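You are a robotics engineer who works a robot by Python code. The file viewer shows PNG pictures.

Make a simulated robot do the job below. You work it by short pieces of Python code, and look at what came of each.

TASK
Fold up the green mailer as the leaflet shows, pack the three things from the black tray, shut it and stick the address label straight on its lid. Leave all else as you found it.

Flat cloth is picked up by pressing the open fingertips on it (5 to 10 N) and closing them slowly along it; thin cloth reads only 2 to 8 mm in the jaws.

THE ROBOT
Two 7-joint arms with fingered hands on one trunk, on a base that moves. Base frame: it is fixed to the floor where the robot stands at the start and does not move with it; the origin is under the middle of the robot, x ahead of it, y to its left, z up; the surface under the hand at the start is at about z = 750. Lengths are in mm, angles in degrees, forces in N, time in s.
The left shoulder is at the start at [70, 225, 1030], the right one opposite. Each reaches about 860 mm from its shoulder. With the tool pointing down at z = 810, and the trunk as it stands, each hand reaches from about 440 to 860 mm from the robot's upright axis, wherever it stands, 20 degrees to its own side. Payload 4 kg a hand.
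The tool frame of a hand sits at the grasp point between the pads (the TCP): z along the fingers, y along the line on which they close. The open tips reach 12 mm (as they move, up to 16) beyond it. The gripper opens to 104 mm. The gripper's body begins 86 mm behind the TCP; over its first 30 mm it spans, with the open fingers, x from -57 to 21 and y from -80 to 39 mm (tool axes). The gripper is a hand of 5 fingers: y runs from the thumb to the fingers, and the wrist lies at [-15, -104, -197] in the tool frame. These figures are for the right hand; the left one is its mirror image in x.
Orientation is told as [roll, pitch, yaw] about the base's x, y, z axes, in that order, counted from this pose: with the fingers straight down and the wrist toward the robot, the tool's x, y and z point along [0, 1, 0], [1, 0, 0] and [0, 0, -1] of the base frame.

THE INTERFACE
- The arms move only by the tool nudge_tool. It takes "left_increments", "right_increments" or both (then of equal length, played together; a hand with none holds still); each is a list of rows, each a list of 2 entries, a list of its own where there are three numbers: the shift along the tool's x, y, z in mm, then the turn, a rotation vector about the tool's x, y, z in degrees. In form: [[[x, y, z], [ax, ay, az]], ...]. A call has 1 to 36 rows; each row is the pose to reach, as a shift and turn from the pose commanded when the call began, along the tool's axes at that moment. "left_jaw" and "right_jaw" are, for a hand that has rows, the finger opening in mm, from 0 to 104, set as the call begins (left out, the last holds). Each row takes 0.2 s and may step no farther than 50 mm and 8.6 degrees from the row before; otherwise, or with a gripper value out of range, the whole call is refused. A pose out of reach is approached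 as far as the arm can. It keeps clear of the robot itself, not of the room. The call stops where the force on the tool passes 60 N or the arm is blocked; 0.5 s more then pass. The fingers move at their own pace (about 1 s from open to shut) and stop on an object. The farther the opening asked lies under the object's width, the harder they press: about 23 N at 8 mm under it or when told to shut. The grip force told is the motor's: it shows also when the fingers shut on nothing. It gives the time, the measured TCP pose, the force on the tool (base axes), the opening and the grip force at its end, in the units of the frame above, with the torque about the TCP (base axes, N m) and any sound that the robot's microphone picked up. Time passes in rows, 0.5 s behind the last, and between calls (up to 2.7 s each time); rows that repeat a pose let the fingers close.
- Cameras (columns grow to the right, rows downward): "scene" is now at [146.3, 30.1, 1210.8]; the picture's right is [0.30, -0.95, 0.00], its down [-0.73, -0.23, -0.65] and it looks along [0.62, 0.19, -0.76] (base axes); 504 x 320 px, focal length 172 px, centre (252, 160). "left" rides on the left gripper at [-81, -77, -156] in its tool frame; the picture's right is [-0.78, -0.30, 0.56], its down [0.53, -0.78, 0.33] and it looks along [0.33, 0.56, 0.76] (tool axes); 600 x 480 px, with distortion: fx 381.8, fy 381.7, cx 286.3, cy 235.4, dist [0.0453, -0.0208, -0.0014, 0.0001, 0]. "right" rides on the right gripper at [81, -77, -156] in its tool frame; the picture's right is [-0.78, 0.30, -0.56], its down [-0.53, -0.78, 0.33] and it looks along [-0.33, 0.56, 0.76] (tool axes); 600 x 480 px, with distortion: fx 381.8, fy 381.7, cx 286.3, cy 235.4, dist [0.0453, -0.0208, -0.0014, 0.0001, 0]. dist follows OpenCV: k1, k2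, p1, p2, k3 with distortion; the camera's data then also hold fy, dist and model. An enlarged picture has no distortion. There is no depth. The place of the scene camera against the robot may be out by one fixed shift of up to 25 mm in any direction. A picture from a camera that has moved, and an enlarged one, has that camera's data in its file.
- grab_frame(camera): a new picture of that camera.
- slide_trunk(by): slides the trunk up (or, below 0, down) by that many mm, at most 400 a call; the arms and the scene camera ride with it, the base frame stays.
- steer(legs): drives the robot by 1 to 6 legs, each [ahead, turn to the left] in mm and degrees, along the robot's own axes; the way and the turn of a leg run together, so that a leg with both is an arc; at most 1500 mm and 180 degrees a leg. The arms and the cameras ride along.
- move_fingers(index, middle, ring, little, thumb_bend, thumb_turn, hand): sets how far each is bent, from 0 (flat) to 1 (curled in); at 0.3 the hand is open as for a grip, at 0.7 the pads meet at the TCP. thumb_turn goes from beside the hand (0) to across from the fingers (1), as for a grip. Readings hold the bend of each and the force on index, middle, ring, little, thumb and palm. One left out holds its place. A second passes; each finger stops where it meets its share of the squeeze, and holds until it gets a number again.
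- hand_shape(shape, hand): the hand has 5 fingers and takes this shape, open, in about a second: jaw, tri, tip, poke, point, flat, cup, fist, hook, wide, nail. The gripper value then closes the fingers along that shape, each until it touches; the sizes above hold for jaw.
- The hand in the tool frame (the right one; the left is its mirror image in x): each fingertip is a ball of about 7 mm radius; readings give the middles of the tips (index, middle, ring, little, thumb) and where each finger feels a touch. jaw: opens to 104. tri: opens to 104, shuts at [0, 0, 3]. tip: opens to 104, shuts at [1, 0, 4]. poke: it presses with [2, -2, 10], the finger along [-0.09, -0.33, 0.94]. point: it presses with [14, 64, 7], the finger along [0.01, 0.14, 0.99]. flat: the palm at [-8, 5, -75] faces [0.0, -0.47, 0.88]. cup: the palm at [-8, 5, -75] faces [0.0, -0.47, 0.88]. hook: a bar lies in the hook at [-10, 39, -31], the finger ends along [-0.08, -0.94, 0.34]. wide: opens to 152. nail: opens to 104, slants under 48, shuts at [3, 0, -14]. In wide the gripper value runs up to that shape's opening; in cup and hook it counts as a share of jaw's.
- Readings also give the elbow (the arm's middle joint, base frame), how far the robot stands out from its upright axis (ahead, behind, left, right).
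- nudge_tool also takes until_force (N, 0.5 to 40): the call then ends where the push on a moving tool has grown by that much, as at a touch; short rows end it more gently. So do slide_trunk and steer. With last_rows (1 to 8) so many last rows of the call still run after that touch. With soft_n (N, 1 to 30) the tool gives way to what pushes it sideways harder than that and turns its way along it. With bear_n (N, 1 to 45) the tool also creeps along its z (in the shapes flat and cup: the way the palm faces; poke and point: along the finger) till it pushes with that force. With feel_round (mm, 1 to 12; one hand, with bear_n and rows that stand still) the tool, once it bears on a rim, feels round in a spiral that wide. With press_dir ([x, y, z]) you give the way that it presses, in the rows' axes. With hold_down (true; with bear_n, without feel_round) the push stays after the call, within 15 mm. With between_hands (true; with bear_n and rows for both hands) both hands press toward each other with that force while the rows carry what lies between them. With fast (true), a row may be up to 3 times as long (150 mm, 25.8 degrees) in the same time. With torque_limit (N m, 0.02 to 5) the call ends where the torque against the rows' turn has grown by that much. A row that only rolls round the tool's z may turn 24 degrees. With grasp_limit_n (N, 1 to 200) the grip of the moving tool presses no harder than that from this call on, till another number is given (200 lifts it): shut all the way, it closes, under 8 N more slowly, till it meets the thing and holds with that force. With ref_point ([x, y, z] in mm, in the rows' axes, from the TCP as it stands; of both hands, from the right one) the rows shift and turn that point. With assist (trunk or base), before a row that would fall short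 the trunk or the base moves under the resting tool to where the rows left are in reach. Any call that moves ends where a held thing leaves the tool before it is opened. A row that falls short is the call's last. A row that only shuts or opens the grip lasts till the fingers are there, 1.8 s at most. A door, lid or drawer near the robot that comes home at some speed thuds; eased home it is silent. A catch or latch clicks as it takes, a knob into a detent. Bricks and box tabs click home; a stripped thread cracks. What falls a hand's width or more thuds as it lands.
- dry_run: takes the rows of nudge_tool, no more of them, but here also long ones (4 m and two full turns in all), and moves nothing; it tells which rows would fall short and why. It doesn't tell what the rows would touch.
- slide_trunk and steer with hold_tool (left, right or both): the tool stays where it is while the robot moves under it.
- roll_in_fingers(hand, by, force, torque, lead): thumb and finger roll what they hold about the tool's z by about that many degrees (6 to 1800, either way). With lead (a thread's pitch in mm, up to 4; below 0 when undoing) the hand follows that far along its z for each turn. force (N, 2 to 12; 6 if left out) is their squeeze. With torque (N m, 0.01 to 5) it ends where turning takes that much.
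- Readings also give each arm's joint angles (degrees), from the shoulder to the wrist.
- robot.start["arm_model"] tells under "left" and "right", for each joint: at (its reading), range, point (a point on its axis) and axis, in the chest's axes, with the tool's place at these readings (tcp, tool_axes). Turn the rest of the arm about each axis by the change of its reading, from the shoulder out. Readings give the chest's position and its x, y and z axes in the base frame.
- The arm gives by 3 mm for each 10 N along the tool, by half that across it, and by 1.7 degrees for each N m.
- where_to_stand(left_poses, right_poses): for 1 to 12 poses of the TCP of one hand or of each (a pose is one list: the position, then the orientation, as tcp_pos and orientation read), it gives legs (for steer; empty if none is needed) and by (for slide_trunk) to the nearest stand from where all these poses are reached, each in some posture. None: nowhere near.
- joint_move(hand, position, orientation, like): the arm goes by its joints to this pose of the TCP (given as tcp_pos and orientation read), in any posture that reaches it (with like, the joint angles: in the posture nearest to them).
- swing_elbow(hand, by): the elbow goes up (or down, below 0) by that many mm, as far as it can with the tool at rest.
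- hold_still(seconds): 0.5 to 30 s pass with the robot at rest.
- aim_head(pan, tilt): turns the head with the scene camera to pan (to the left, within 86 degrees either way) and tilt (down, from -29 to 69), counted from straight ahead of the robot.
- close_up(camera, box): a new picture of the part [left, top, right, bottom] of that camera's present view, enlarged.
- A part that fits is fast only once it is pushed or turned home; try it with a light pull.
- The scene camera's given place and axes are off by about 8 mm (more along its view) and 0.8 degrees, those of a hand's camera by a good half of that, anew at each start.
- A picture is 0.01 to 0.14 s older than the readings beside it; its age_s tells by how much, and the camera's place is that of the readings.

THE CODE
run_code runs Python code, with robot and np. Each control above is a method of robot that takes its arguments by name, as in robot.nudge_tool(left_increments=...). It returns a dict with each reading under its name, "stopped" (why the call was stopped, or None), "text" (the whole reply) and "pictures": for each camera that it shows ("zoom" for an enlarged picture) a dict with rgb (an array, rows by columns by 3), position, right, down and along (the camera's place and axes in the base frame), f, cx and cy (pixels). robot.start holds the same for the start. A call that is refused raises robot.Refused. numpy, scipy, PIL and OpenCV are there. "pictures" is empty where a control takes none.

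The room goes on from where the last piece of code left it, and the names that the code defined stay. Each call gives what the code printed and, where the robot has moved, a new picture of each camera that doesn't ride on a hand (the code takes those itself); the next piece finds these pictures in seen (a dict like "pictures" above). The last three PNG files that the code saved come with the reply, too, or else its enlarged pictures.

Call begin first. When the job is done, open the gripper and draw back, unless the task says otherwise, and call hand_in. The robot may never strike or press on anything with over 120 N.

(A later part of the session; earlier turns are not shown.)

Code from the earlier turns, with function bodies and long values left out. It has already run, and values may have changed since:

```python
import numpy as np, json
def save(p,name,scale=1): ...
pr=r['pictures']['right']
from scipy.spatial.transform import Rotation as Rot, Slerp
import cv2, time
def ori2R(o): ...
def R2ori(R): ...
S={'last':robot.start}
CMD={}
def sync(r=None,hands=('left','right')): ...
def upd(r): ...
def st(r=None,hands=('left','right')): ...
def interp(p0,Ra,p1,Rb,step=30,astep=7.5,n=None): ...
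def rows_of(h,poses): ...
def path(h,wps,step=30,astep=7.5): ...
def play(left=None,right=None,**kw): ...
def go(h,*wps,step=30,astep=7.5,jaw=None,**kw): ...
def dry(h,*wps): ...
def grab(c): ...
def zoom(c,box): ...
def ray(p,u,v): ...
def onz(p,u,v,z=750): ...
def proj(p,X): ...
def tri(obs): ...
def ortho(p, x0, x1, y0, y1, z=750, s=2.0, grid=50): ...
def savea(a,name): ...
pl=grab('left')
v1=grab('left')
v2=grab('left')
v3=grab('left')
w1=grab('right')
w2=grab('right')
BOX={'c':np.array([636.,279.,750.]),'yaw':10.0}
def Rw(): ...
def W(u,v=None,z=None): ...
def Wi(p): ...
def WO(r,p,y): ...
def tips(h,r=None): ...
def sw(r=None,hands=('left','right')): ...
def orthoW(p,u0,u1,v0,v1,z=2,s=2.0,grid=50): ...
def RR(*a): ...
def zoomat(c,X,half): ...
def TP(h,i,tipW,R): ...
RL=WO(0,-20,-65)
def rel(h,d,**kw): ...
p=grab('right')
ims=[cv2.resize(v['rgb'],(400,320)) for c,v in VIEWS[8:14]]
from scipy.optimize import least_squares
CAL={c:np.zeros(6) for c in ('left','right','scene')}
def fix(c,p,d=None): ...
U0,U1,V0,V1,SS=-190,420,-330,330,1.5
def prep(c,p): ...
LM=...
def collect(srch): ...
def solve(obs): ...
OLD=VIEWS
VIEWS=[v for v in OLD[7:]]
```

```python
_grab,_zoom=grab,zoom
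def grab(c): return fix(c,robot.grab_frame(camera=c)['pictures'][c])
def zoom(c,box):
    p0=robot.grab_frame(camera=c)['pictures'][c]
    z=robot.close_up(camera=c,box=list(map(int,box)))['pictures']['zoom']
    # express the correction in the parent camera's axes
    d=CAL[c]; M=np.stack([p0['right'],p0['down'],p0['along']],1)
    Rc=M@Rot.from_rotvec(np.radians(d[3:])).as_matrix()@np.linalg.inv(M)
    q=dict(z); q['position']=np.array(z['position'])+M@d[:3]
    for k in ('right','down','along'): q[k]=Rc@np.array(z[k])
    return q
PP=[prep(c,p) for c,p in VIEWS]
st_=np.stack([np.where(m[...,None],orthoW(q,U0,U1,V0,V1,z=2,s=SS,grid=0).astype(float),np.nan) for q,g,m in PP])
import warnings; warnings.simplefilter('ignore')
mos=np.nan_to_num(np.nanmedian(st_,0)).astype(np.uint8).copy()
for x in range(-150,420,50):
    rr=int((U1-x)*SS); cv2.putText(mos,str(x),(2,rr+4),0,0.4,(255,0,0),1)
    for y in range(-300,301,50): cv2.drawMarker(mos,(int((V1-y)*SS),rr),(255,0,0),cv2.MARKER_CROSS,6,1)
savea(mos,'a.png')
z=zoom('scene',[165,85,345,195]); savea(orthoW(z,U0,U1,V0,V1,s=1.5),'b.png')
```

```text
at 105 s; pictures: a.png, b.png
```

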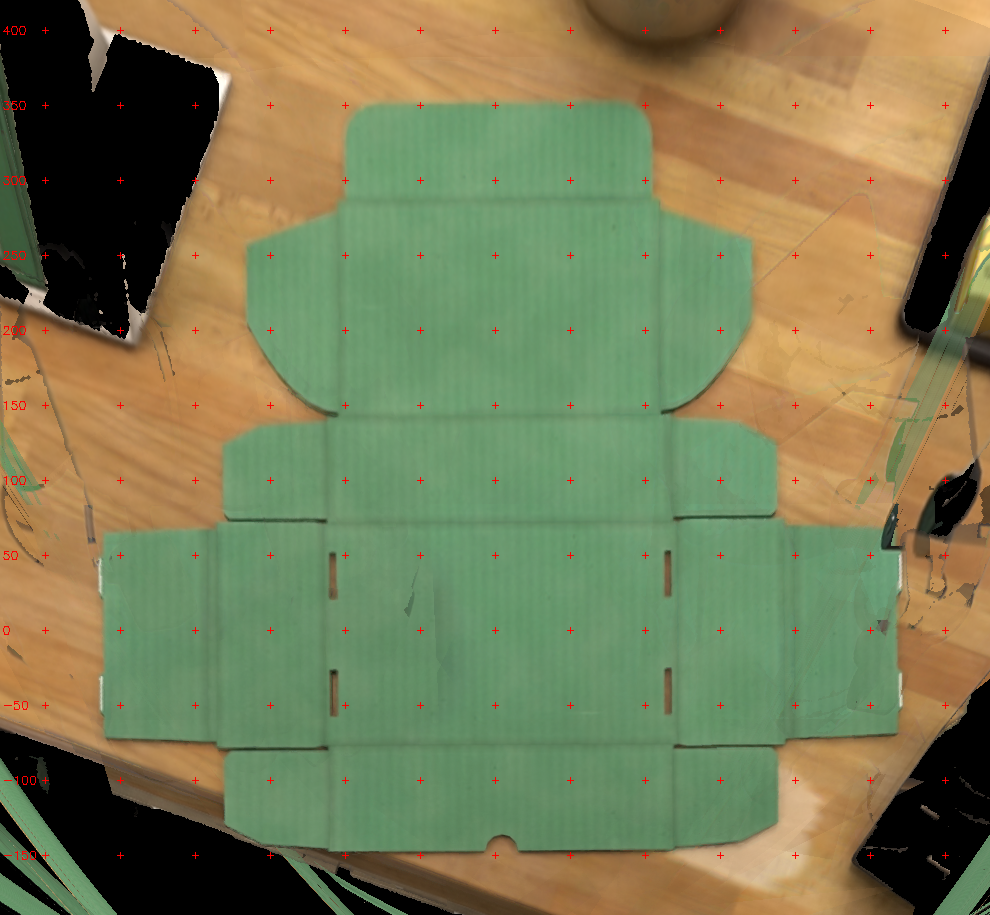

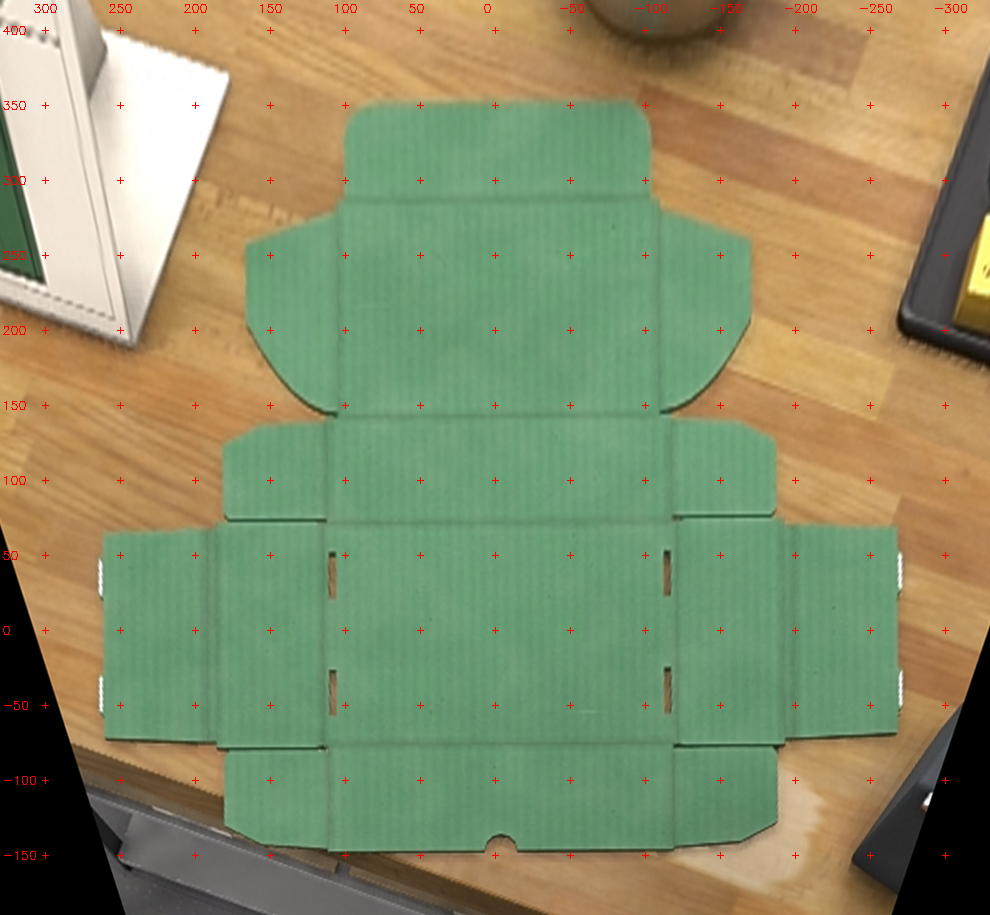

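```python
BOX['c']=W(-2,-4,0); BOX['yaw']=10.25
def hold(h,uv,R,n=6,z0=9.5,app=30):
    r=go(h,TP(h,0,[uv[0],uv[1],z0+app],R))
    for _ in range(2):
        e=np.array([uv[0],uv[1],z0+12])-tips(h)[0]; r=rel(h,e)
    r=rel(h,[0,0,-20],step=2,until_force=1.5)
    r=play(**{h:[CMD[h]]*4},bear_n=n,hold_down=True); sync(hands=(h,)); print('hold tip',tips(h)[0],'F',r[h+'_force'])
    return r
r=go('left',TP('left',0,[20,70,120],RL))
hold('left',(20,65),RL)
def tipto(h,i,t,R=None,**kw):
    # go so that fingertip i lands at t (box frame), correcting the arm's steady error
    R=CMD[h][1] if R is None else R
    r=go(h,TP(h,i,t,R),**kw); e=np.array(t,float)-tips(h)[i]
    if not r['stopped'] and np.linalg.norm(e)>0.7: r=rel(h,e)
    return r
RRt=WO(0,0,5)
r=go('right',TP('right',4,[-160,-70,80],RRt))
r=tipto('right',4,[-158,-70,20]); print(tips('right'))
r=rel('right',[0,0,-16],step=1.5,until_force=1.5); sw(); print(tips('right'))
z=zoom('right',[170,300,370,460]); save(z,'a.png',1.4)
```

```text
STOP: stopped in row 8 (left hand): the force on the tool changed by as much as was asked; the commanded pose now lies on the row's line, as far along as the tool got
hold tip [21.9 65.8  9.2] F [-0.8, 0.0, 6.7]
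[[-137.9  -62.9   55.9]
 [-128.7  -73.9   55.3]
 [-130.5  -91.7   61.1]
 [-130.7 -102.5   68.5]
 [-157.   -68.4   20.9]]
STOP: stopped in row 11 (right hand): the force on the tool changed by as much as was asked; the commanded pose now lies on the row's line, as far along as the tool got
left W [23.  68.6 12. ] ori [  0.2 -20.1 -65.5] F [ 0.2 -0.   4.8] w 0.0 ff [5.9, 0.1, 0.0, 0.0, 0.0, 0.0] J [58, 37, -61, 86, 93, -45, -35]
right W [-125.2  -66.6   -6.3] ori [0.  0.  5.2] F [0.3 0.3 0.2] w 25.4 ff [0.0, 0.0, 0.0, 0.1, 0.3, 0.1] J [79, 37, -94, 127, 39, -84, 88]
STOPPED: stopped in row 11 (right hand): the force on the tool changed by as much as was asked; the commanded pose now lies on the row's line, as far along as the tool got
  > left_touch: [[-4.7, 4.6, 11.7], -, -, -, -]
[[-137.6  -63.4   42.9]
 [-128.5  -74.4   42.3]
 [-130.2  -92.3   48.1]
 [-130.5 -103.    55.5]
 [-156.8  -68.9    8. ]]
at 119 s; pictures: scene, a.png
```

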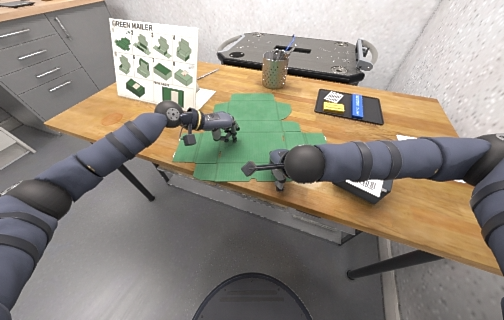

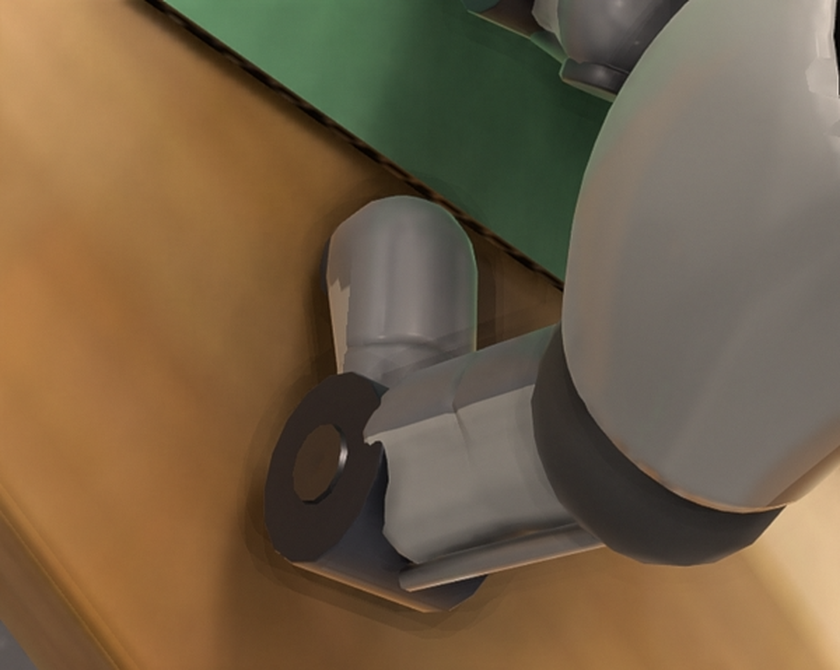

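```python
r=rel('right',[0,0,-1.0]); sw(hands=('right',))
for i in range(6):
    r=rel('right',[2,0,0]); print(tips('right')[4],np.array(r['right_force'])@Rw(),r['right_finger forces'][4],r.get('right_touch'),'L',np.array(r['left_force'])@Rw())
    if abs((np.array(r['right_force'])@Rw())[0])>4: break
z=zoom('right',[170,300,370,460]); save(z,'a.png',1.4)
```

```text
right W [-125.4  -66.5   -6.4] ori [ 0.  -0.1  5.3] F [ 0.3 -0.3  2. ] w 25.3 ff [0.1, 0.0, 0.0, 0.1, 1.7, 0.1] J [79, 37, -94, 127, 39, -84, 88]
  > left_touch: [[-5.0, 4.0, 11.4], -, -, -, -]
  > right_touch: [-, -, -, -, [-3.6, -27.4, -6.2]]
[-154.9  -69.5    8.2] [-1.9  0.1  4.1] 2.7 [None, None, None, None, [-3.1, -27.5, -6.1]] L [ 1.1 -0.4  5.4]
[-154.   -70.     9.2] [-1.  -0.9  1.7] 1.9 [None, None, None, None, [-3.2, -27.4, -6.2]] L [ 0.1 -2.1  4.4]
[-151.3  -69.8    8.1] [-1.2  0.3  1.6] 2.3 [None, None, None, None, [-3.3, -26.7, -5.6]] L [ 0.2 -0.1  6.1]
[-149.9  -69.6    7.3] [-2.3  0.   1.6] 3.2 [None, None, None, None, [-2.3, -27.1, -7.2]] L [-0.5  0.2  5.7]
[-148.9  -70.5    9.6] [-4.5 -1.2  5. ] 7.0 [None, None, None, None, [-1.4, -27.8, -7.4]] L [ 0.6 -0.4  6. ]
at 123 s; pictures: scene, a.png
```

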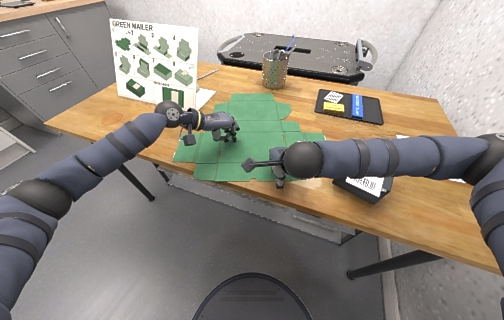

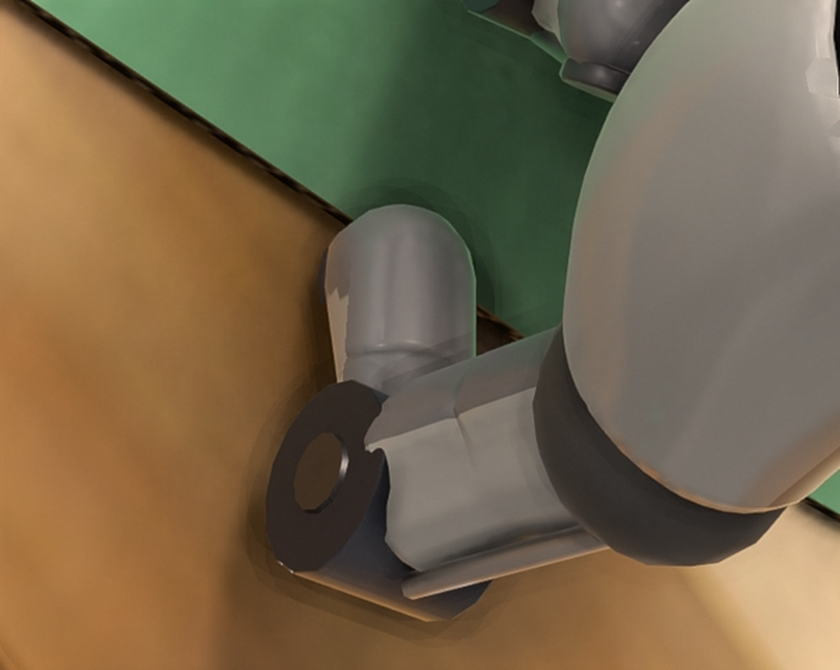

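```python
def FW(h): return np.array(S['last'][h+'_force'])@Rw()
for i in range(4):
    r=rel('right',[0.1*i,0,2.5]); print(tips('right')[4],FW('right'),r['right_finger forces'][4],r.get('right_touch'),'L',FW('left'))
p=grab('right'); save(p,'a.png',1.4)
```

```text
[-148.8  -68.9    9.4] [-1.  -0.2  0. ] 1.6 [None, None, None, None, [-2.9, -27.7, -6.5]] L [-0.4 -0.1  6.4]
[-147.9  -69.6   12.4] [-1.8 -0.1 -0.4] 1.4 [None, None, None, None, [-3.1, -28.5, -6.6]] L [0.1 0.7 6.4]
[-147.1  -69.1   14.5] [ 0.4  1.  -0.4] 0.1 None L [ 0.2 -0.1  6.8]
[-147.9  -69.2   17.8] [0.5 1.4 0.2] 0.1 None L [0.7 0.1 6.7]
at 125 s; pictures: scene, a.png
```

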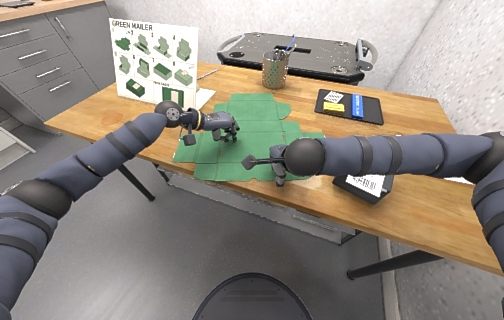

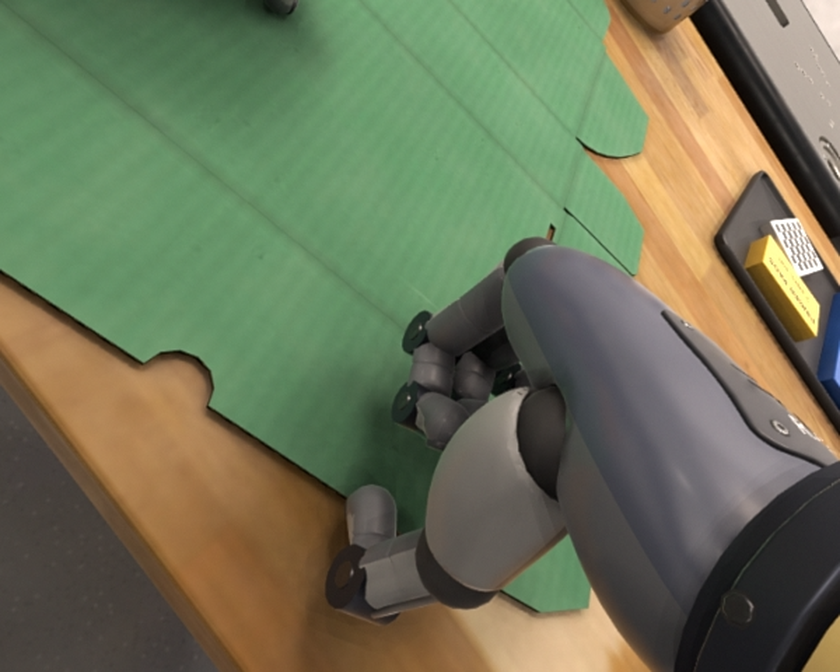

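```python
def tdir(h,dW): return list(map(float,CMD[h][1].T@(Rw()@(np.array(dW,float)/np.linalg.norm(dW)))))
def relp(h,d,n):
    p,R=CMD[h]; return [(p+Rw()@np.array(d,float)*i/n,R) for i in range(1,n+1)]
r=rel('right',[-7,0,0]); r=rel('right',[0,0,-14],step=1.5,until_force=1.2); print(tips('right')[4],FW('right'))
r=play(right=[CMD['right']]*8,bear_n=4,press_dir=tdir('right',[1,0,0])); sync(hands=('right',)); print(tips('right')[4],FW('right'),r['right_finger forces'][4],r.get('right_touch'))
r=play(right=relp('right',[1,0,12],6),bear_n=4,press_dir=tdir('right',[1,0,-0.1])); sync(hands=('right',)); print(tips('right')[4],FW('right'),r['right_finger forces'][4],r.get('right_touch'))
p=grab('right'); save(p,'a.png',1.4); sw()
```

```text
STOP: stopped in row 9 (right hand): the force on the tool changed by as much as was asked; the commanded pose now lies on the row's line, as far along as the tool got
[-154.   -68.4    8.8] [-0.2  0.  -0.5]
[-148.2  -68.5    8.8] [-3.  -0.3 -0.3] 2.6 [None, None, None, None, [-1.4, -28.1, -5.6]]
[-140.5  -68.9   19.3] [ 0.  -0.4 -0.2] 0.0 None
left W [24.1 67.7 11.4] ori [  0.3 -20.  -65.5] F [ 1.5 -2.2  5.9] w 0.0 ff [6.4, 0.1, 0.1, 0.0, 0.0, 0.1] J [58, 37, -61, 86, 93, -45, -35]
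right W [-108.4  -66.7    5.6] ori [ 0.  -0.1  5.3] F [ 0.  -0.4 -0.2] w 25.8 ff [0.0, 0.0, 0.1, 0.0, 0.0, 0.1] J [79, 37, -92, 124, 41, -84, 85]
  > left_touch: [[-5.2, 4.1, 10.4], -, -, -, -]
at 131 s; pictures: scene, a.png
```

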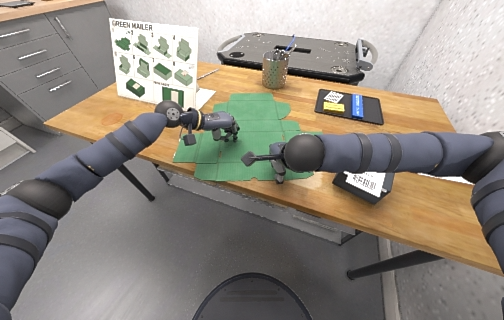

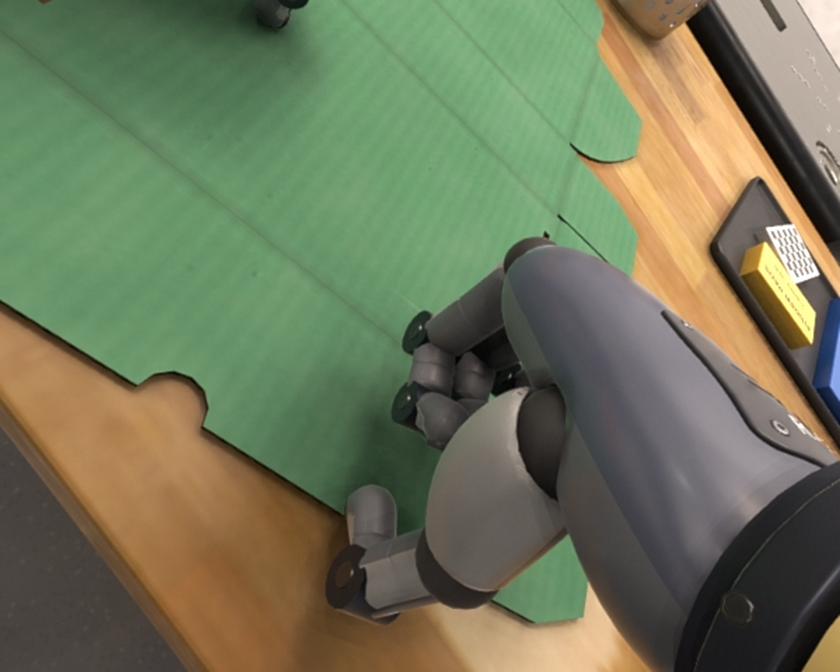

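```python
r=go('right',TP('right',4,[-150,-70,60],RRt),TP('right',4,[-100,-220,180],WO(0,0,10)))
sync(hands=('left',)); r=rel('left',[0,0,20],step=7); r=go('left',TP('left',0,[-40,230,160],WO(0,0,-40)))
def rotax(P,o,ax,deg): return (np.array(P,float)-o)@Rot.from_rotvec(np.radians(deg)*np.array(ax,float)).as_matrix().T+o
def model(A):
    g=lambda k:A.get(k,0); Z=2.0
    P=lambda pts:np.array([[a,b,Z] for a,b in pts],float)
    H=lambda u,v:np.array([u,v,Z])
    M={'base':P([(-74,-116.7),(-74,116.7),(74,116.7),(74,-116.7)])}
    fF=lambda X:rotax(X,H(-74,0),[0,1,0],g('F')); fB=lambda X:rotax(X,H(74,0),[0,-1,0],g('B'))
    fL=lambda X:fB(rotax(X,H(144.7,0),[0,-1,0],g('lid')))
    M['F']=fF(P([(-74,-115.3),(-145,-115.3),(-145,-11),(-135,0),(-145,11),(-145,115.3),(-74,115.3)]))
    M['B']=fB(P([(74,-115.3),(144.7,-115.3),(144.7,115.3),(74,115.3)]))
    M['lid']=fL(P([(144.7,-107.7),(289.3,-107.7),(289.3,107.7),(144.7,107.7)]))
    M['T']=fL(rotax(P([(289.3,-102),(340,-102),(354,-88),(354,88),(340,102),(289.3,102)]),H(289.3,0),[0,-1,0],g('T')))
    for s,n in ((1,'l'),(-1,'r')):
        ax=[s,0,0]
        M['eF'+n]=fF(rotax(P([(-76,s*115.3),(-76,s*184.3),(-127,s*184.3),(-140,s*160),(-143,s*115.3)]),H(0,s*115.3),ax,g('eF'+n)))
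        M['eB'+n]=fB(rotax(P([(76,s*115.3),(76,s*184.3),(127,s*184.3),(139,s*160),(142,s*115.3)]),H(0,s*115.3),ax,g('eB'+n)))
        M['w'+n]=fL(rotax(P([(146,s*107.7),(152,s*125),(175,s*150),(208,s*168.4),(261,s*168.4),(282,s*107.7)]),H(0,s*107.7),ax,g('w'+n)))
        f1=lambda X:rotax(X,H(0,s*116.7),ax,g('S'+n)); f2=lambda X:f1(rotax(X,H(0,s*189.3),ax,g('R'+n))); f3=lambda X:f2(rotax(X,H(0,s*196),ax,g('I'+n)))
        M['S'+n]=f1(P([(-75,s*116.7),(-75,s*189.3),(75,s*189.3),(75,s*116.7)]))
        M['R'+n]=f2(P([(-71,s*189.3),(-71,s*196),(71,s*196),(71,s*189.3)]))
        M['I'+n]=f3(P([(-71,s*196),(-69,s*264),(69,s*264),(71,s*196)]))
    return M
ANG={}
def over(p,A=None,scale=2,keys=None):
    im=cv2.resize(p['rgb'],None,fx=scale,fy=scale,interpolation=cv2.INTER_CUBIC)
    for k,P in model(ANG if A is None else A).items():
        if keys and k not in keys: continue
        Q=np.concatenate([np.linspace(P[i],P[(i+1)%len(P)],8) for i in range(len(P))])
        X=W(Q)
        if (((X-p['position'])@p['along'])<20).any(): continue
        uv=(proj(p,X)+.5)*scale-.5
        cv2.polylines(im,[np.int32(uv*8)],True,(255,40,40),1,cv2.LINE_AA,3)
    return im
def sview(half=95,c=(40,0,30)): return zoomat('scene',W(*c),half)
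z=sview(); savea(over(z),'a.png')
```

```text
at 137 s; pictures: scene, a.png
```

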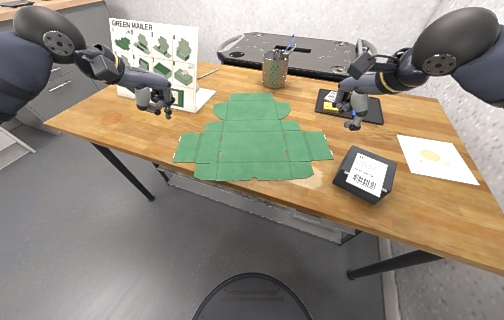

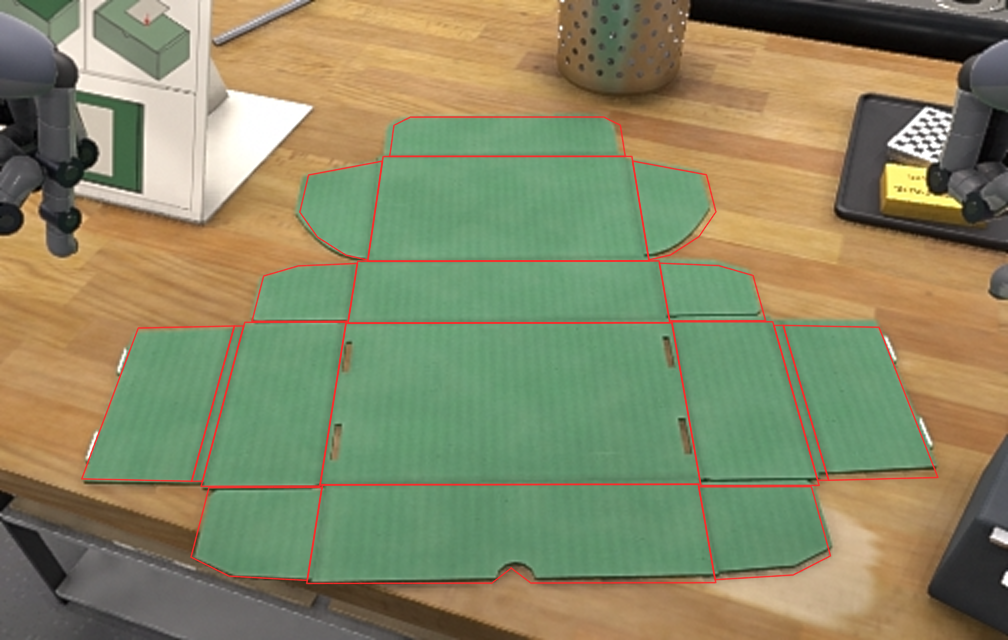

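```python
def fitslots(p,apply=True,srch=14):
    s=3.0; im=orthoW(p,-100,100,-150,150,z=1,s=s,grid=0).astype(float)
    g=(im[...,0]-im[...,1])/(im[...,0]+im[...,1]+5)
    T=np.zeros((int(45*s),int(16*s)),np.float32); T[int(7*s):int(38*s),int(5.75*s):int(10.25*s)]=1; T=cv2.GaussianBlur(T,(0,0),2)
    M=cv2.matchTemplate(g.astype(np.float32),T,cv2.TM_CCOEFF_NORMED); A=[];B=[]
    for u,v in ((39,111.5),(-39,111.5),(39,-111.5),(-39,-111.5)):
        r0=int((100-u)*s-T.shape[0]/2);c0=int((150-v)*s-T.shape[1]/2);k=int(srch*s)
        sub=M[max(r0-k,0):r0+k,max(c0-k,0):c0+k]; y,x=np.unravel_index(sub.argmax(),sub.shape)
        q=(100-(max(r0-k,0)+y+T.shape[0]/2)/s,150-(max(c0-k,0)+x+T.shape[1]/2)/s)
        print('slot',(u,v),np.round(q,1),round(float(sub.max()),2))
        if sub.max()>0.6: A.append((u,v));B.append(q)
    if len(A)<2: print('no fit'); return
    return refit(A,B,apply)
def refit(A,B,apply=True):
    A=np.array(A,float)[:,:2];B=np.array(B,float)[:,:2];a=A-A.mean(0);b=B-B.mean(0)
    th=np.arctan2((a[:,0]*b[:,1]-a[:,1]*b[:,0]).sum(),(a*b).sum()); Rm=np.array([[np.cos(th),-np.sin(th)],[np.sin(th),np.cos(th)]]); t=B.mean(0)-Rm@A.mean(0)
    print('shift',t,'turn',round(np.degrees(th),2),'res',np.linalg.norm(A@Rm.T+t-B,axis=1))
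    if apply: BOX['c']=W(t[0],t[1],0); BOX['yaw']+=np.degrees(th); print(BOX)
fitslots(z)
r=upd(robot.hand_shape(shape='jaw',hand='left'))
Rd=WO(0,0,-60)
r=go('left',(W(0,10,60),Rd),jaw=104); print(tips('left'))
r=rel('left',[0,0,-38]); r=rel('left',[0,0,-16],step=2,until_force=2.5); print(tips('left'),r['left_finger forces'])
r=play(left=[CMD['left']]*4,bear_n=7); sync(hands=('left',)); print(FW('left'),r['left_finger forces'])
t0=tips('left')
r=play(left=relp('left',[-35,25,0],10)+[relp('left',[-35,25,0],1)[0]],bear_n=7); sync(hands=('left',)); print(FW('left'),r['left_finger forces'],tips('left')-t0)
r=rel('left',[0,0,30],step=8); r=go('left',(W(-60,230,170),WO(0,0,-40)))
BOX['c']=W(-35,25,0)
z=sview(); fitslots(z); savea(over(z),'a.png')
```

```text
slot (39, 111.5) [ 38.8 112. ] 0.94
slot (-39, 111.5) [-39.2 110.7] 0.94
slot (39, -111.5) [  43.2 -111.3] 0.93
slot (-39, -111.5) [ -34.8 -112.7] 0.94
shift [ 2.  -0.3] turn 1.1 res [0.1 0.3 0.3 0.1]
{'c': array([636.8, 274.7, 750. ]), 'yaw': np.float64(11.347173239457554)}
[[ 26.7 -43.9  52.9]
 [ 41.5 -36.6  51. ]
 [ 56.3 -29.   54.2]
 [ 67.7 -17.9  75.5]
 [-28.1  61.8  53.7]]
STOP: stopped in row 4 (left hand): the force on the tool changed by as much as was asked; the commanded pose now lies on the row's line, as far along as the tool got
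[[ 26.  -43.3  11.8]
 [ 40.8 -36.    9.9]
 [ 55.6 -28.3  13.1]
 [ 66.9 -17.2  34.4]
 [-29.   62.3  12.4]] [0.0, 0.8, 0.1, 0.0, 0.0, 0.0]
[-1.5  0.7  6.4] [0.1, 6.8, 0.0, 0.1, 0.0, 0.0]
[ 1.9 -1.3  8. ] [0.1, 7.4, 0.1, 0.1, 0.0, 0.1] [[-34.6  23.5   0.7]
 [-34.8  24.1  -0.6]
 [-34.5  23.3   0.6]
 [-34.5  23.5   0.5]
 [-33.8  23.9  -0.7]]
slot (39, 111.5) [ 40.5 106.3] 0.32
slot (-39, 111.5) [-24.8 112.7] 0.05
slot (39, -111.5) [  41.8 -101.3] 0.39
slot (-39, -111.5) [ -43.8 -114. ] 0.35
no fit
at 149 s; pictures: scene, a.png
```

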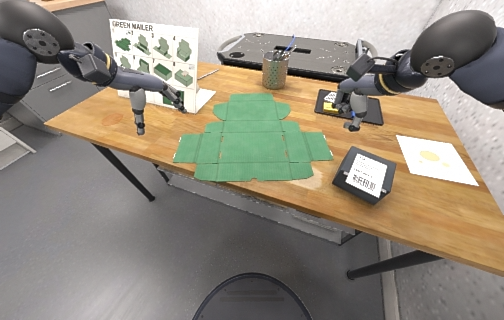

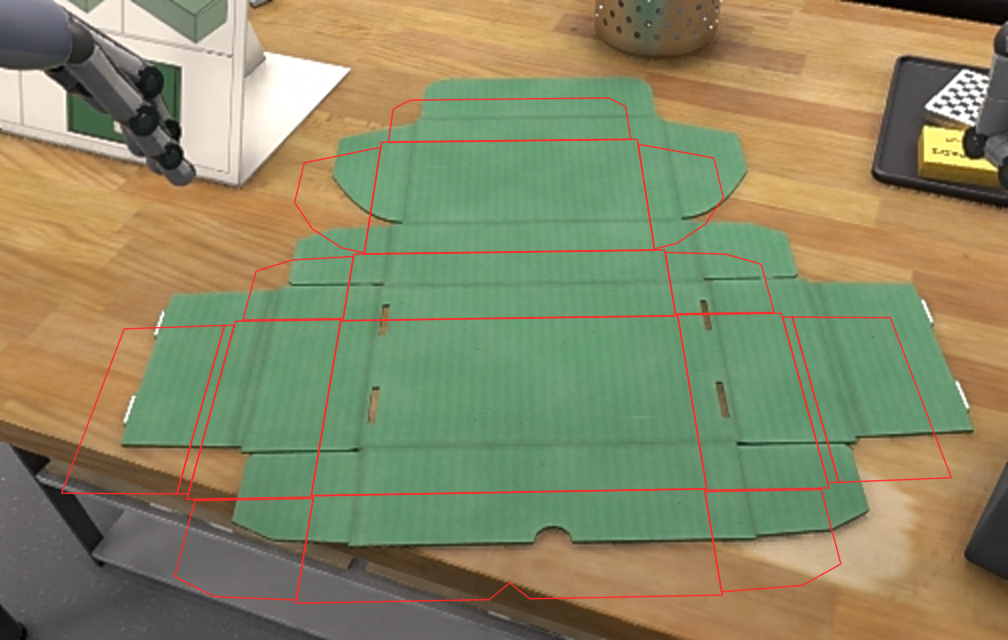

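```python
BOX['c']=W(35,-25,0); fitslots(z)
r=upd(robot.hand_shape(shape='nail',hand='left'))
r=go('left',(W(-130,190,110),WO(0,10,-20)),jaw=48)
r=upd(robot.move_fingers(index=0.95,hand='left')); r=upd(robot.move_fingers(index=0.95,hand='left')); print(r['left_fingertips'])
p=grab('left'); save(p,'a.png',1.4); savea(orthoW(p,-200,0,0,280,z=1,s=4,grid=20),'b.png'); sw()
```

```text
slot (39, 111.5) [ 38.8 111.7] 0.95
slot (-39, 111.5) [-38.8 111.7] 0.95
slot (39, -111.5) [  39.2 -111.7] 0.93
slot (-39, -111.5) [ -39.2 -111.7] 0.95
shift [ 0. -0.] turn 0.0 res [0.2 0.2 0.2 0.2]
{'c': array([636.8, 274.7, 750. ]), 'yaw': np.float64(11.347173239457556)}
[[-5.2, -12.4, -48.3], [8.3, -3.1, -46.9], [25.0, -7.0, -55.1], [36.3, -7.9, -61.9], [-1.1, -30.8, -13.9]]
left W [-131.2  191.9  108. ] ori [  0.8  11.1 -19.8] F [0.4 0.8 0.8] w 24.3 ff [0.1, 0.0, 0.0, 0.0, 0.0, 0.0] J [76, 55, -65, 126, 72, -89, 48]
right W [ -74.3 -215.   166.8] ori [0.4 0.1 8.9] F [ 0.5 -0.7  0.3] w 25.8 ff [0.0, 0.1, 0.0, 0.1, 0.1, 0.0] J [94, 62, -78, 119, 72, -77, 49]
at 153 s; pictures: scene, a.png, b.png
```

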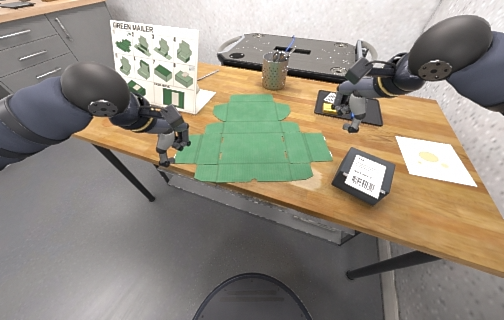

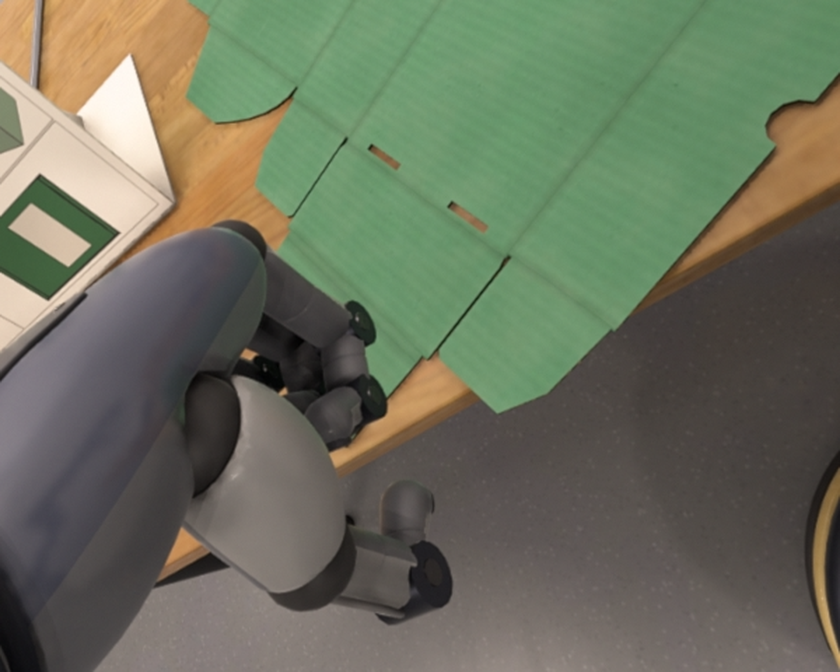

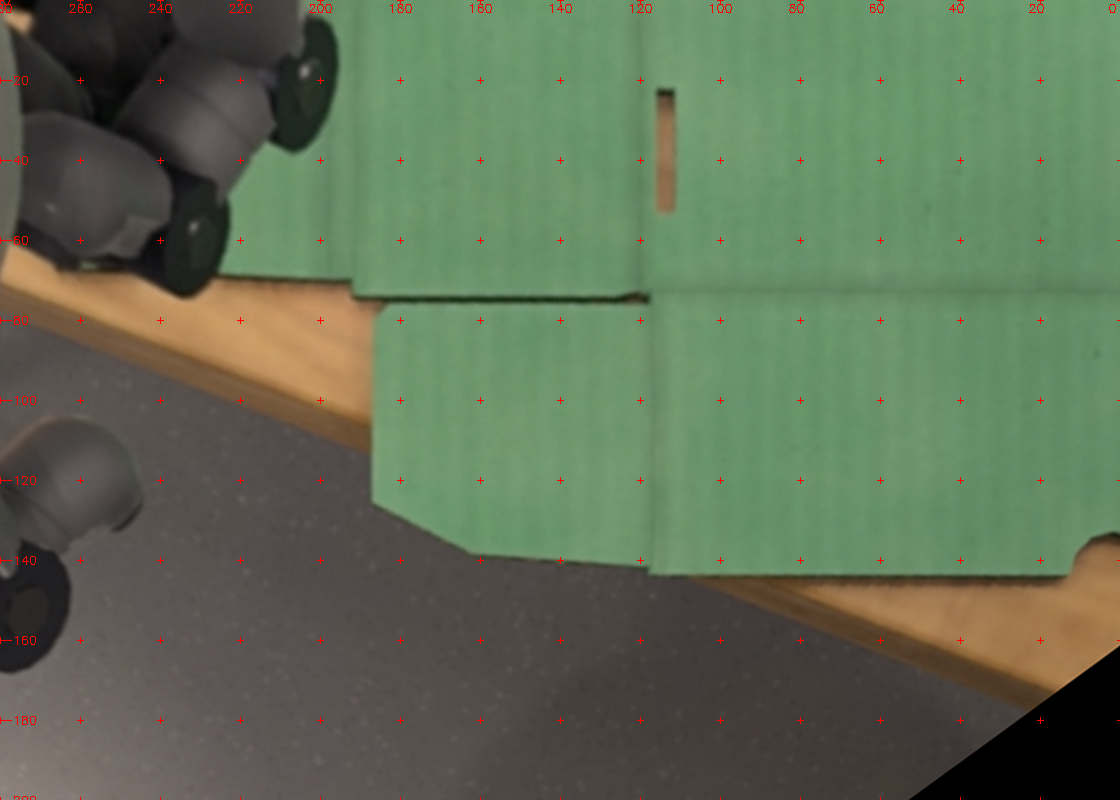

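```python
r=upd(robot.hand_shape(shape='poke',hand='right'))
RH=WO(0,-20,65)
r=go('right',TP('right',0,[10,-40,120],RH))
def hold(h,uv,R,n=6,z0=9.5,app=30):
    r=go(h,TP(h,0,[uv[0],uv[1],z0+app],R))
    e=np.array([uv[0],uv[1],z0+8])-tips(h)[0]; r=rel(h,e)
    r=rel(h,[0,0,-14],step=2,until_force=2.5)
    r=play(**{h:[CMD[h]]*4},bear_n=n,hold_down=True); sync(hands=(h,)); print('hold tip',tips(h)[0],'F',FW(h))
    return r
hold('right',(10,-30),RH,n=8)
Rp=WO(0,-22,0)
dry('left',TP('left',4,[-165,119,60],Rp),TP('left',4,[-165,119,-12],Rp),TP('left',4,[-145,119,-12],Rp),TP('left',4,[-80,100,60],Rp),TP('left',4,[-40,100,50],Rp))
```

```text
STOP: stopped in row 6 (right hand): the force on the tool changed by as much as was asked; the commanded pose now lies on the row's line, as far along as the tool got
hold tip [  8.8 -29.3   8.7] F [ 0.3 -0.2  6.3]
every row is in reach
left fingertips at the last pose, as now bent (base frame): [[581.0, 363.0, 836.0], [587.0, 379.0, 837.0], [578.0, 393.0, 843.0], [572.0, 403.0, 850.0], [575.0, 367.0, 796.0]]
at 162 s; pictures: scene
```

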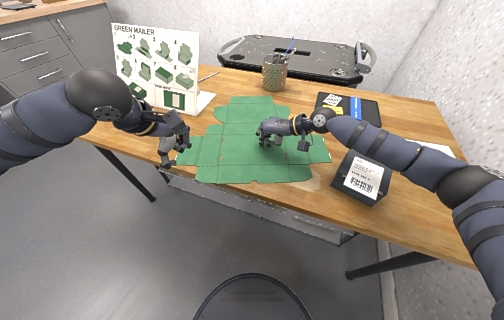

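```python
r=go('left',TP('left',4,[-170,119,60],Rp))
r=tipto('left',4,[-165,119,-11],step=15); print(tips('left'),FW('left'))
r=tipto('left',4,[-145,119,-11],step=4); print(tips('left')[4],FW('left'),r['left_finger forces'])
p=grab('left'); save(p,'a.png',1.4)
def steps(h,i,pts,step=4,**kw):
    for t in pts:
        e=np.array(t,float)-tips(h)[i]
        r=rel(h,e,step=step,**kw); print(tips(h)[i],FW(h),r[h+'_finger forces'])
        if r['stopped']: break
    return r
r=steps('left',4,[[-144.5,119,-3],[-142,118,5],[-136,116,13],[-130,112,22]])
p=grab('left'); save(p,'b.png',1.4)
```

```text
[[-159.1  114.3   30.1]
 [-149.9  127.2   30.2]
 [-156.5  143.8   36.8]
 [-159.8  155.    43. ]
 [-165.3  119.1  -11.3]] [1.  0.4 0.4]
[-143.6  119.   -10. ] [0.4 0.2 0. ] [0.1, 0.0, 0.0, 0.0, 0.0, 0.0]
[-143.3  119.1   -5. ] [ 0.8 -0.5 -0.2] [0.0, 0.0, 0.0, 0.0, 1.0, 0.0]
[-140.5  117.4    5.3] [-1.2  0.6 -3.2] [0.0, 0.0, 0.0, 0.1, 2.8, 0.0]
[-138.9  115.4   12.9] [-2.9  0.8 -3. ] [0.0, 0.1, 0.1, 0.1, 3.7, 0.0]
[-130.6  112.    22.5] [-1.4  1.1 -3.2] [0.1, 0.0, 0.1, 0.0, 4.0, 0.1]
at 173 s; pictures: scene, a.png, b.png
```

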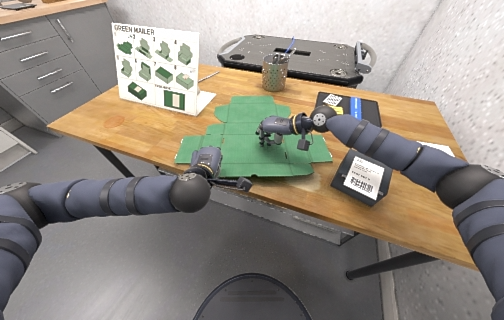

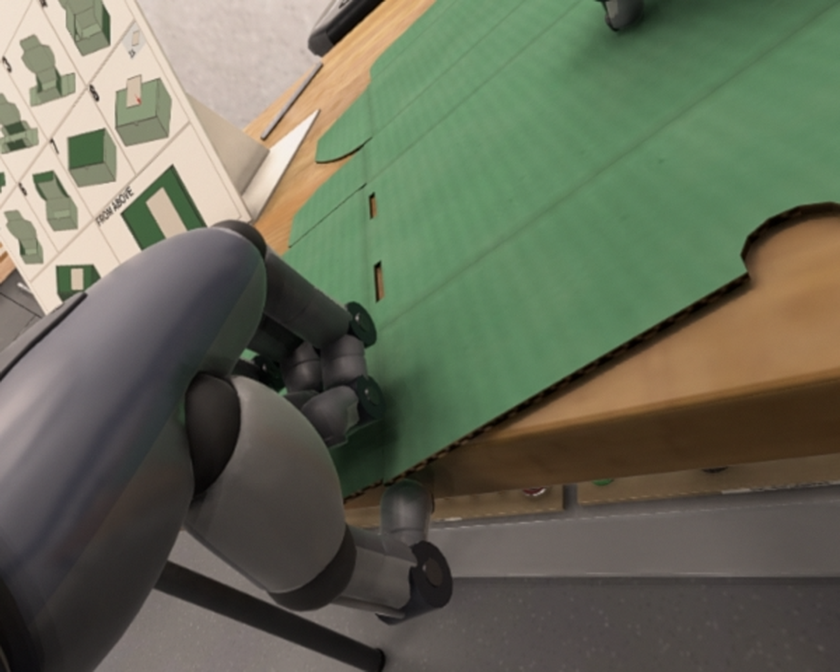

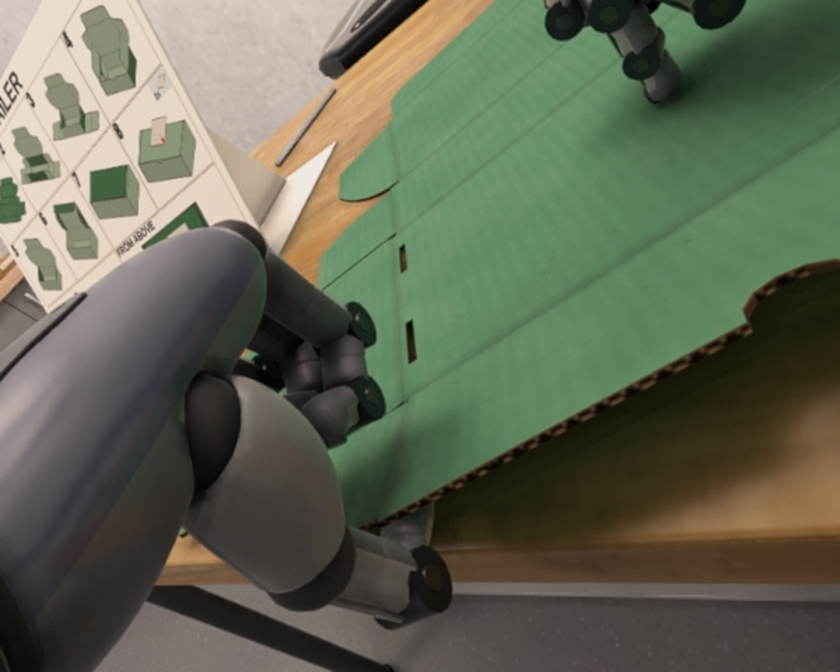

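```python
z=sview(); savea(over(z),'a.png'); p=grab('right'); savea(over(p,scale=1.5),'b.png'); sw(); print(tips('right')[0])
```

```text
left W [-94.5 112.8  20.9] ori [  1.1 -21.4  -0.4] F [-1.4  1.1 -3.2] w 26.6 ff [0.1, 0.0, 0.1, 0.0, 4.0, 0.1] J [59, 40, -85, 132, 4, -93, 86]
right W [ 11.  -31.1  14.8] ori [  0.2 -20.5  65. ] F [2.3 0.9 9.3] w 0.0 ff [9.3, 0.1, 0.0, 0.1, 0.0, 0.0] J [65, 38, -74, 87, 98, -37, -33]
  > left_touch: [-, -, -, -, [-0.9, -29.9, -18.3]]
  > right_touch: [[6.0, -1.7, 9.2], -, -, -, -]
[  6.4 -32.6  12.4]
at 173 s; pictures: a.png, b.png
```

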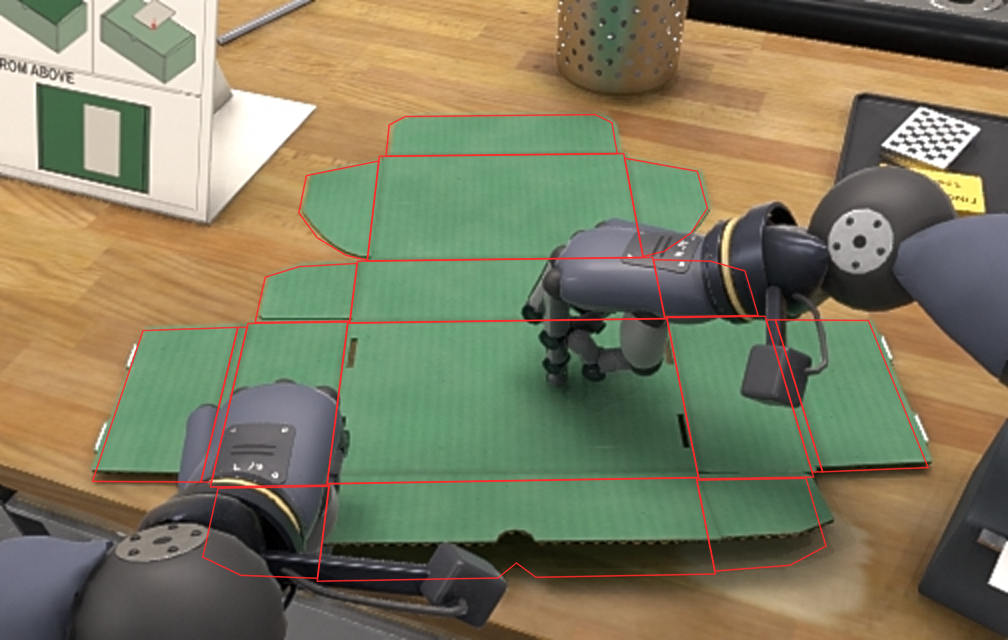

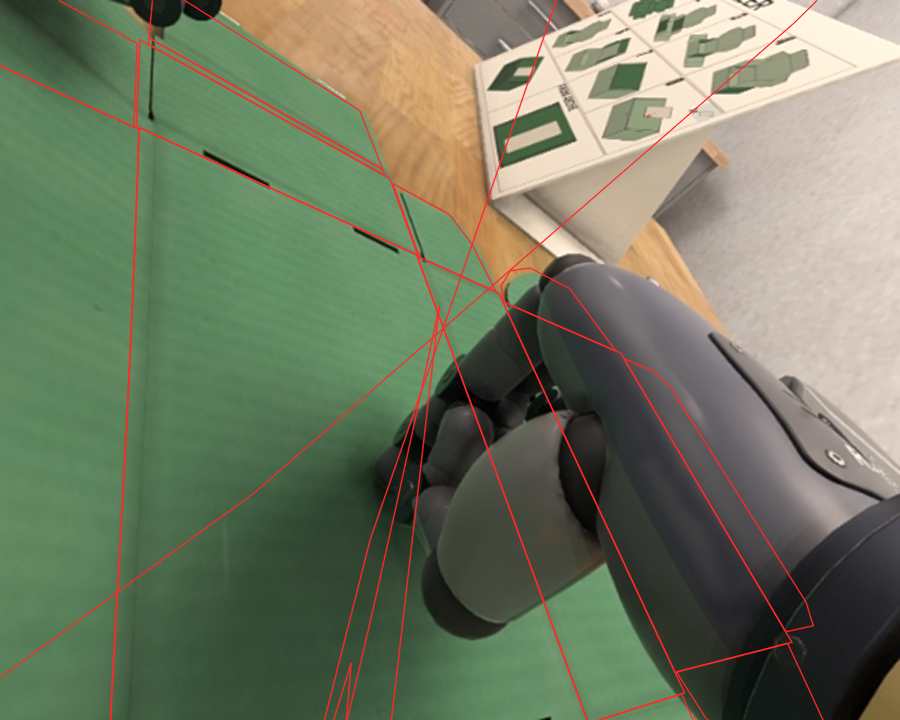

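```python
sync(hands=('right',))
r=play(right=[CMD['right']]*6,bear_n=15,hold_down=True); sync(hands=('right',)); print(tips('right')[0],FW('right'),r['right_finger forces'])
def arcF(th,rad=58,v=0,off=9.5):
    t=np.radians(th); return np.array([-74-rad*np.cos(t)-off*np.sin(t),v,2+rad*np.sin(t)-off*np.cos(t)])
print(arcF(30))
r=steps('left',4,[arcF(40,v=100),arcF(55,v=88),arcF(70,v=78),arcF(85,v=72),arcF(95,v=72)])
z=sview(); savea(over(z,{'F':95}),'a.png')
r=steps('left',4,[arcF(85,v=72),arcF(75,v=72),arcF(65,v=72),arcF(55,v=72),arcF(45,v=72)])
z=sview(); savea(over(z,{'F':60}),'b.png'); sw()
```

```text
[  7.3 -32.5  10.9] [ 1.4  1.4 15.4] [14.3, 0.0, 0.0, 0.1, 0.0, 0.1]
[-129.     0.    22.8]
[-123.   102.7   31. ] [-2.4  3.4 -4.6] [0.0, 0.0, 0.0, 0.0, 4.8, 0.0]
[-116.8   86.9   45.3] [-2.4  3.  -3.4] [0.0, 0.0, 0.1, 0.1, 4.2, 0.0]
[-102.4   78.1   53.9] [-3.2  1.8 -1.7] [0.0, 0.0, 0.1, 0.1, 3.9, 0.0]
[-88.7  72.1  58.1] [-4.2  1.5 -0.6] [0.0, 0.0, 0.1, 0.0, 4.2, 0.1]
[-77.8  71.9  62.6] [-3.   1.3 -0.3] [0.1, 0.0, 0.1, 0.0, 4.1, 0.0]
[-86.8  72.2  58.7] [-2.7  1.4 -0.9] [0.0, 0.0, 0.0, 0.0, 2.0, 0.1]
[-99.1  70.   55.7] [ 0.  -0.3 -0.3] [0.0, 0.0, 0.0, 0.0, 1.1, 0.0]
[-107.    71.3   50.2] [-0.2 -0.7 -0.5] [0.1, 0.1, 0.1, 0.0, 0.4, 0.1]
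[-116.5   73.1   44.3] [-0.7 -0.9 -0.4] [0.0, 0.1, 0.1, 0.0, 0.0, 0.1]
[-120.9   71.8   37.9] [ 0.4 -0.9 -0.6] [0.1, 0.1, 0.0, 0.1, 0.1, 0.1]
left W [-85.7  73.2  35.8] ori [  1.2 -21.2  -0.3] F [ 0.4 -0.9 -0.6] w 25.4 ff [0.1, 0.1, 0.0, 0.1, 0.1, 0.1] J [62, 32, -84, 127, 7, -98, 85]
right W [ 13.6 -29.9  11.3] ori [  0.  -21.1  64.8] F [ 5.   2.7 15.2] w 0.0 ff [15.4, 0.1, 0.0, 0.1, 0.1, 0.0] J [64, 37, -73, 86, 98, -36, -35]
  > right_touch: [[5.1, 1.7, 10.9], -, -, -, -]
at 187 s; pictures: scene, a.png, b.png
```

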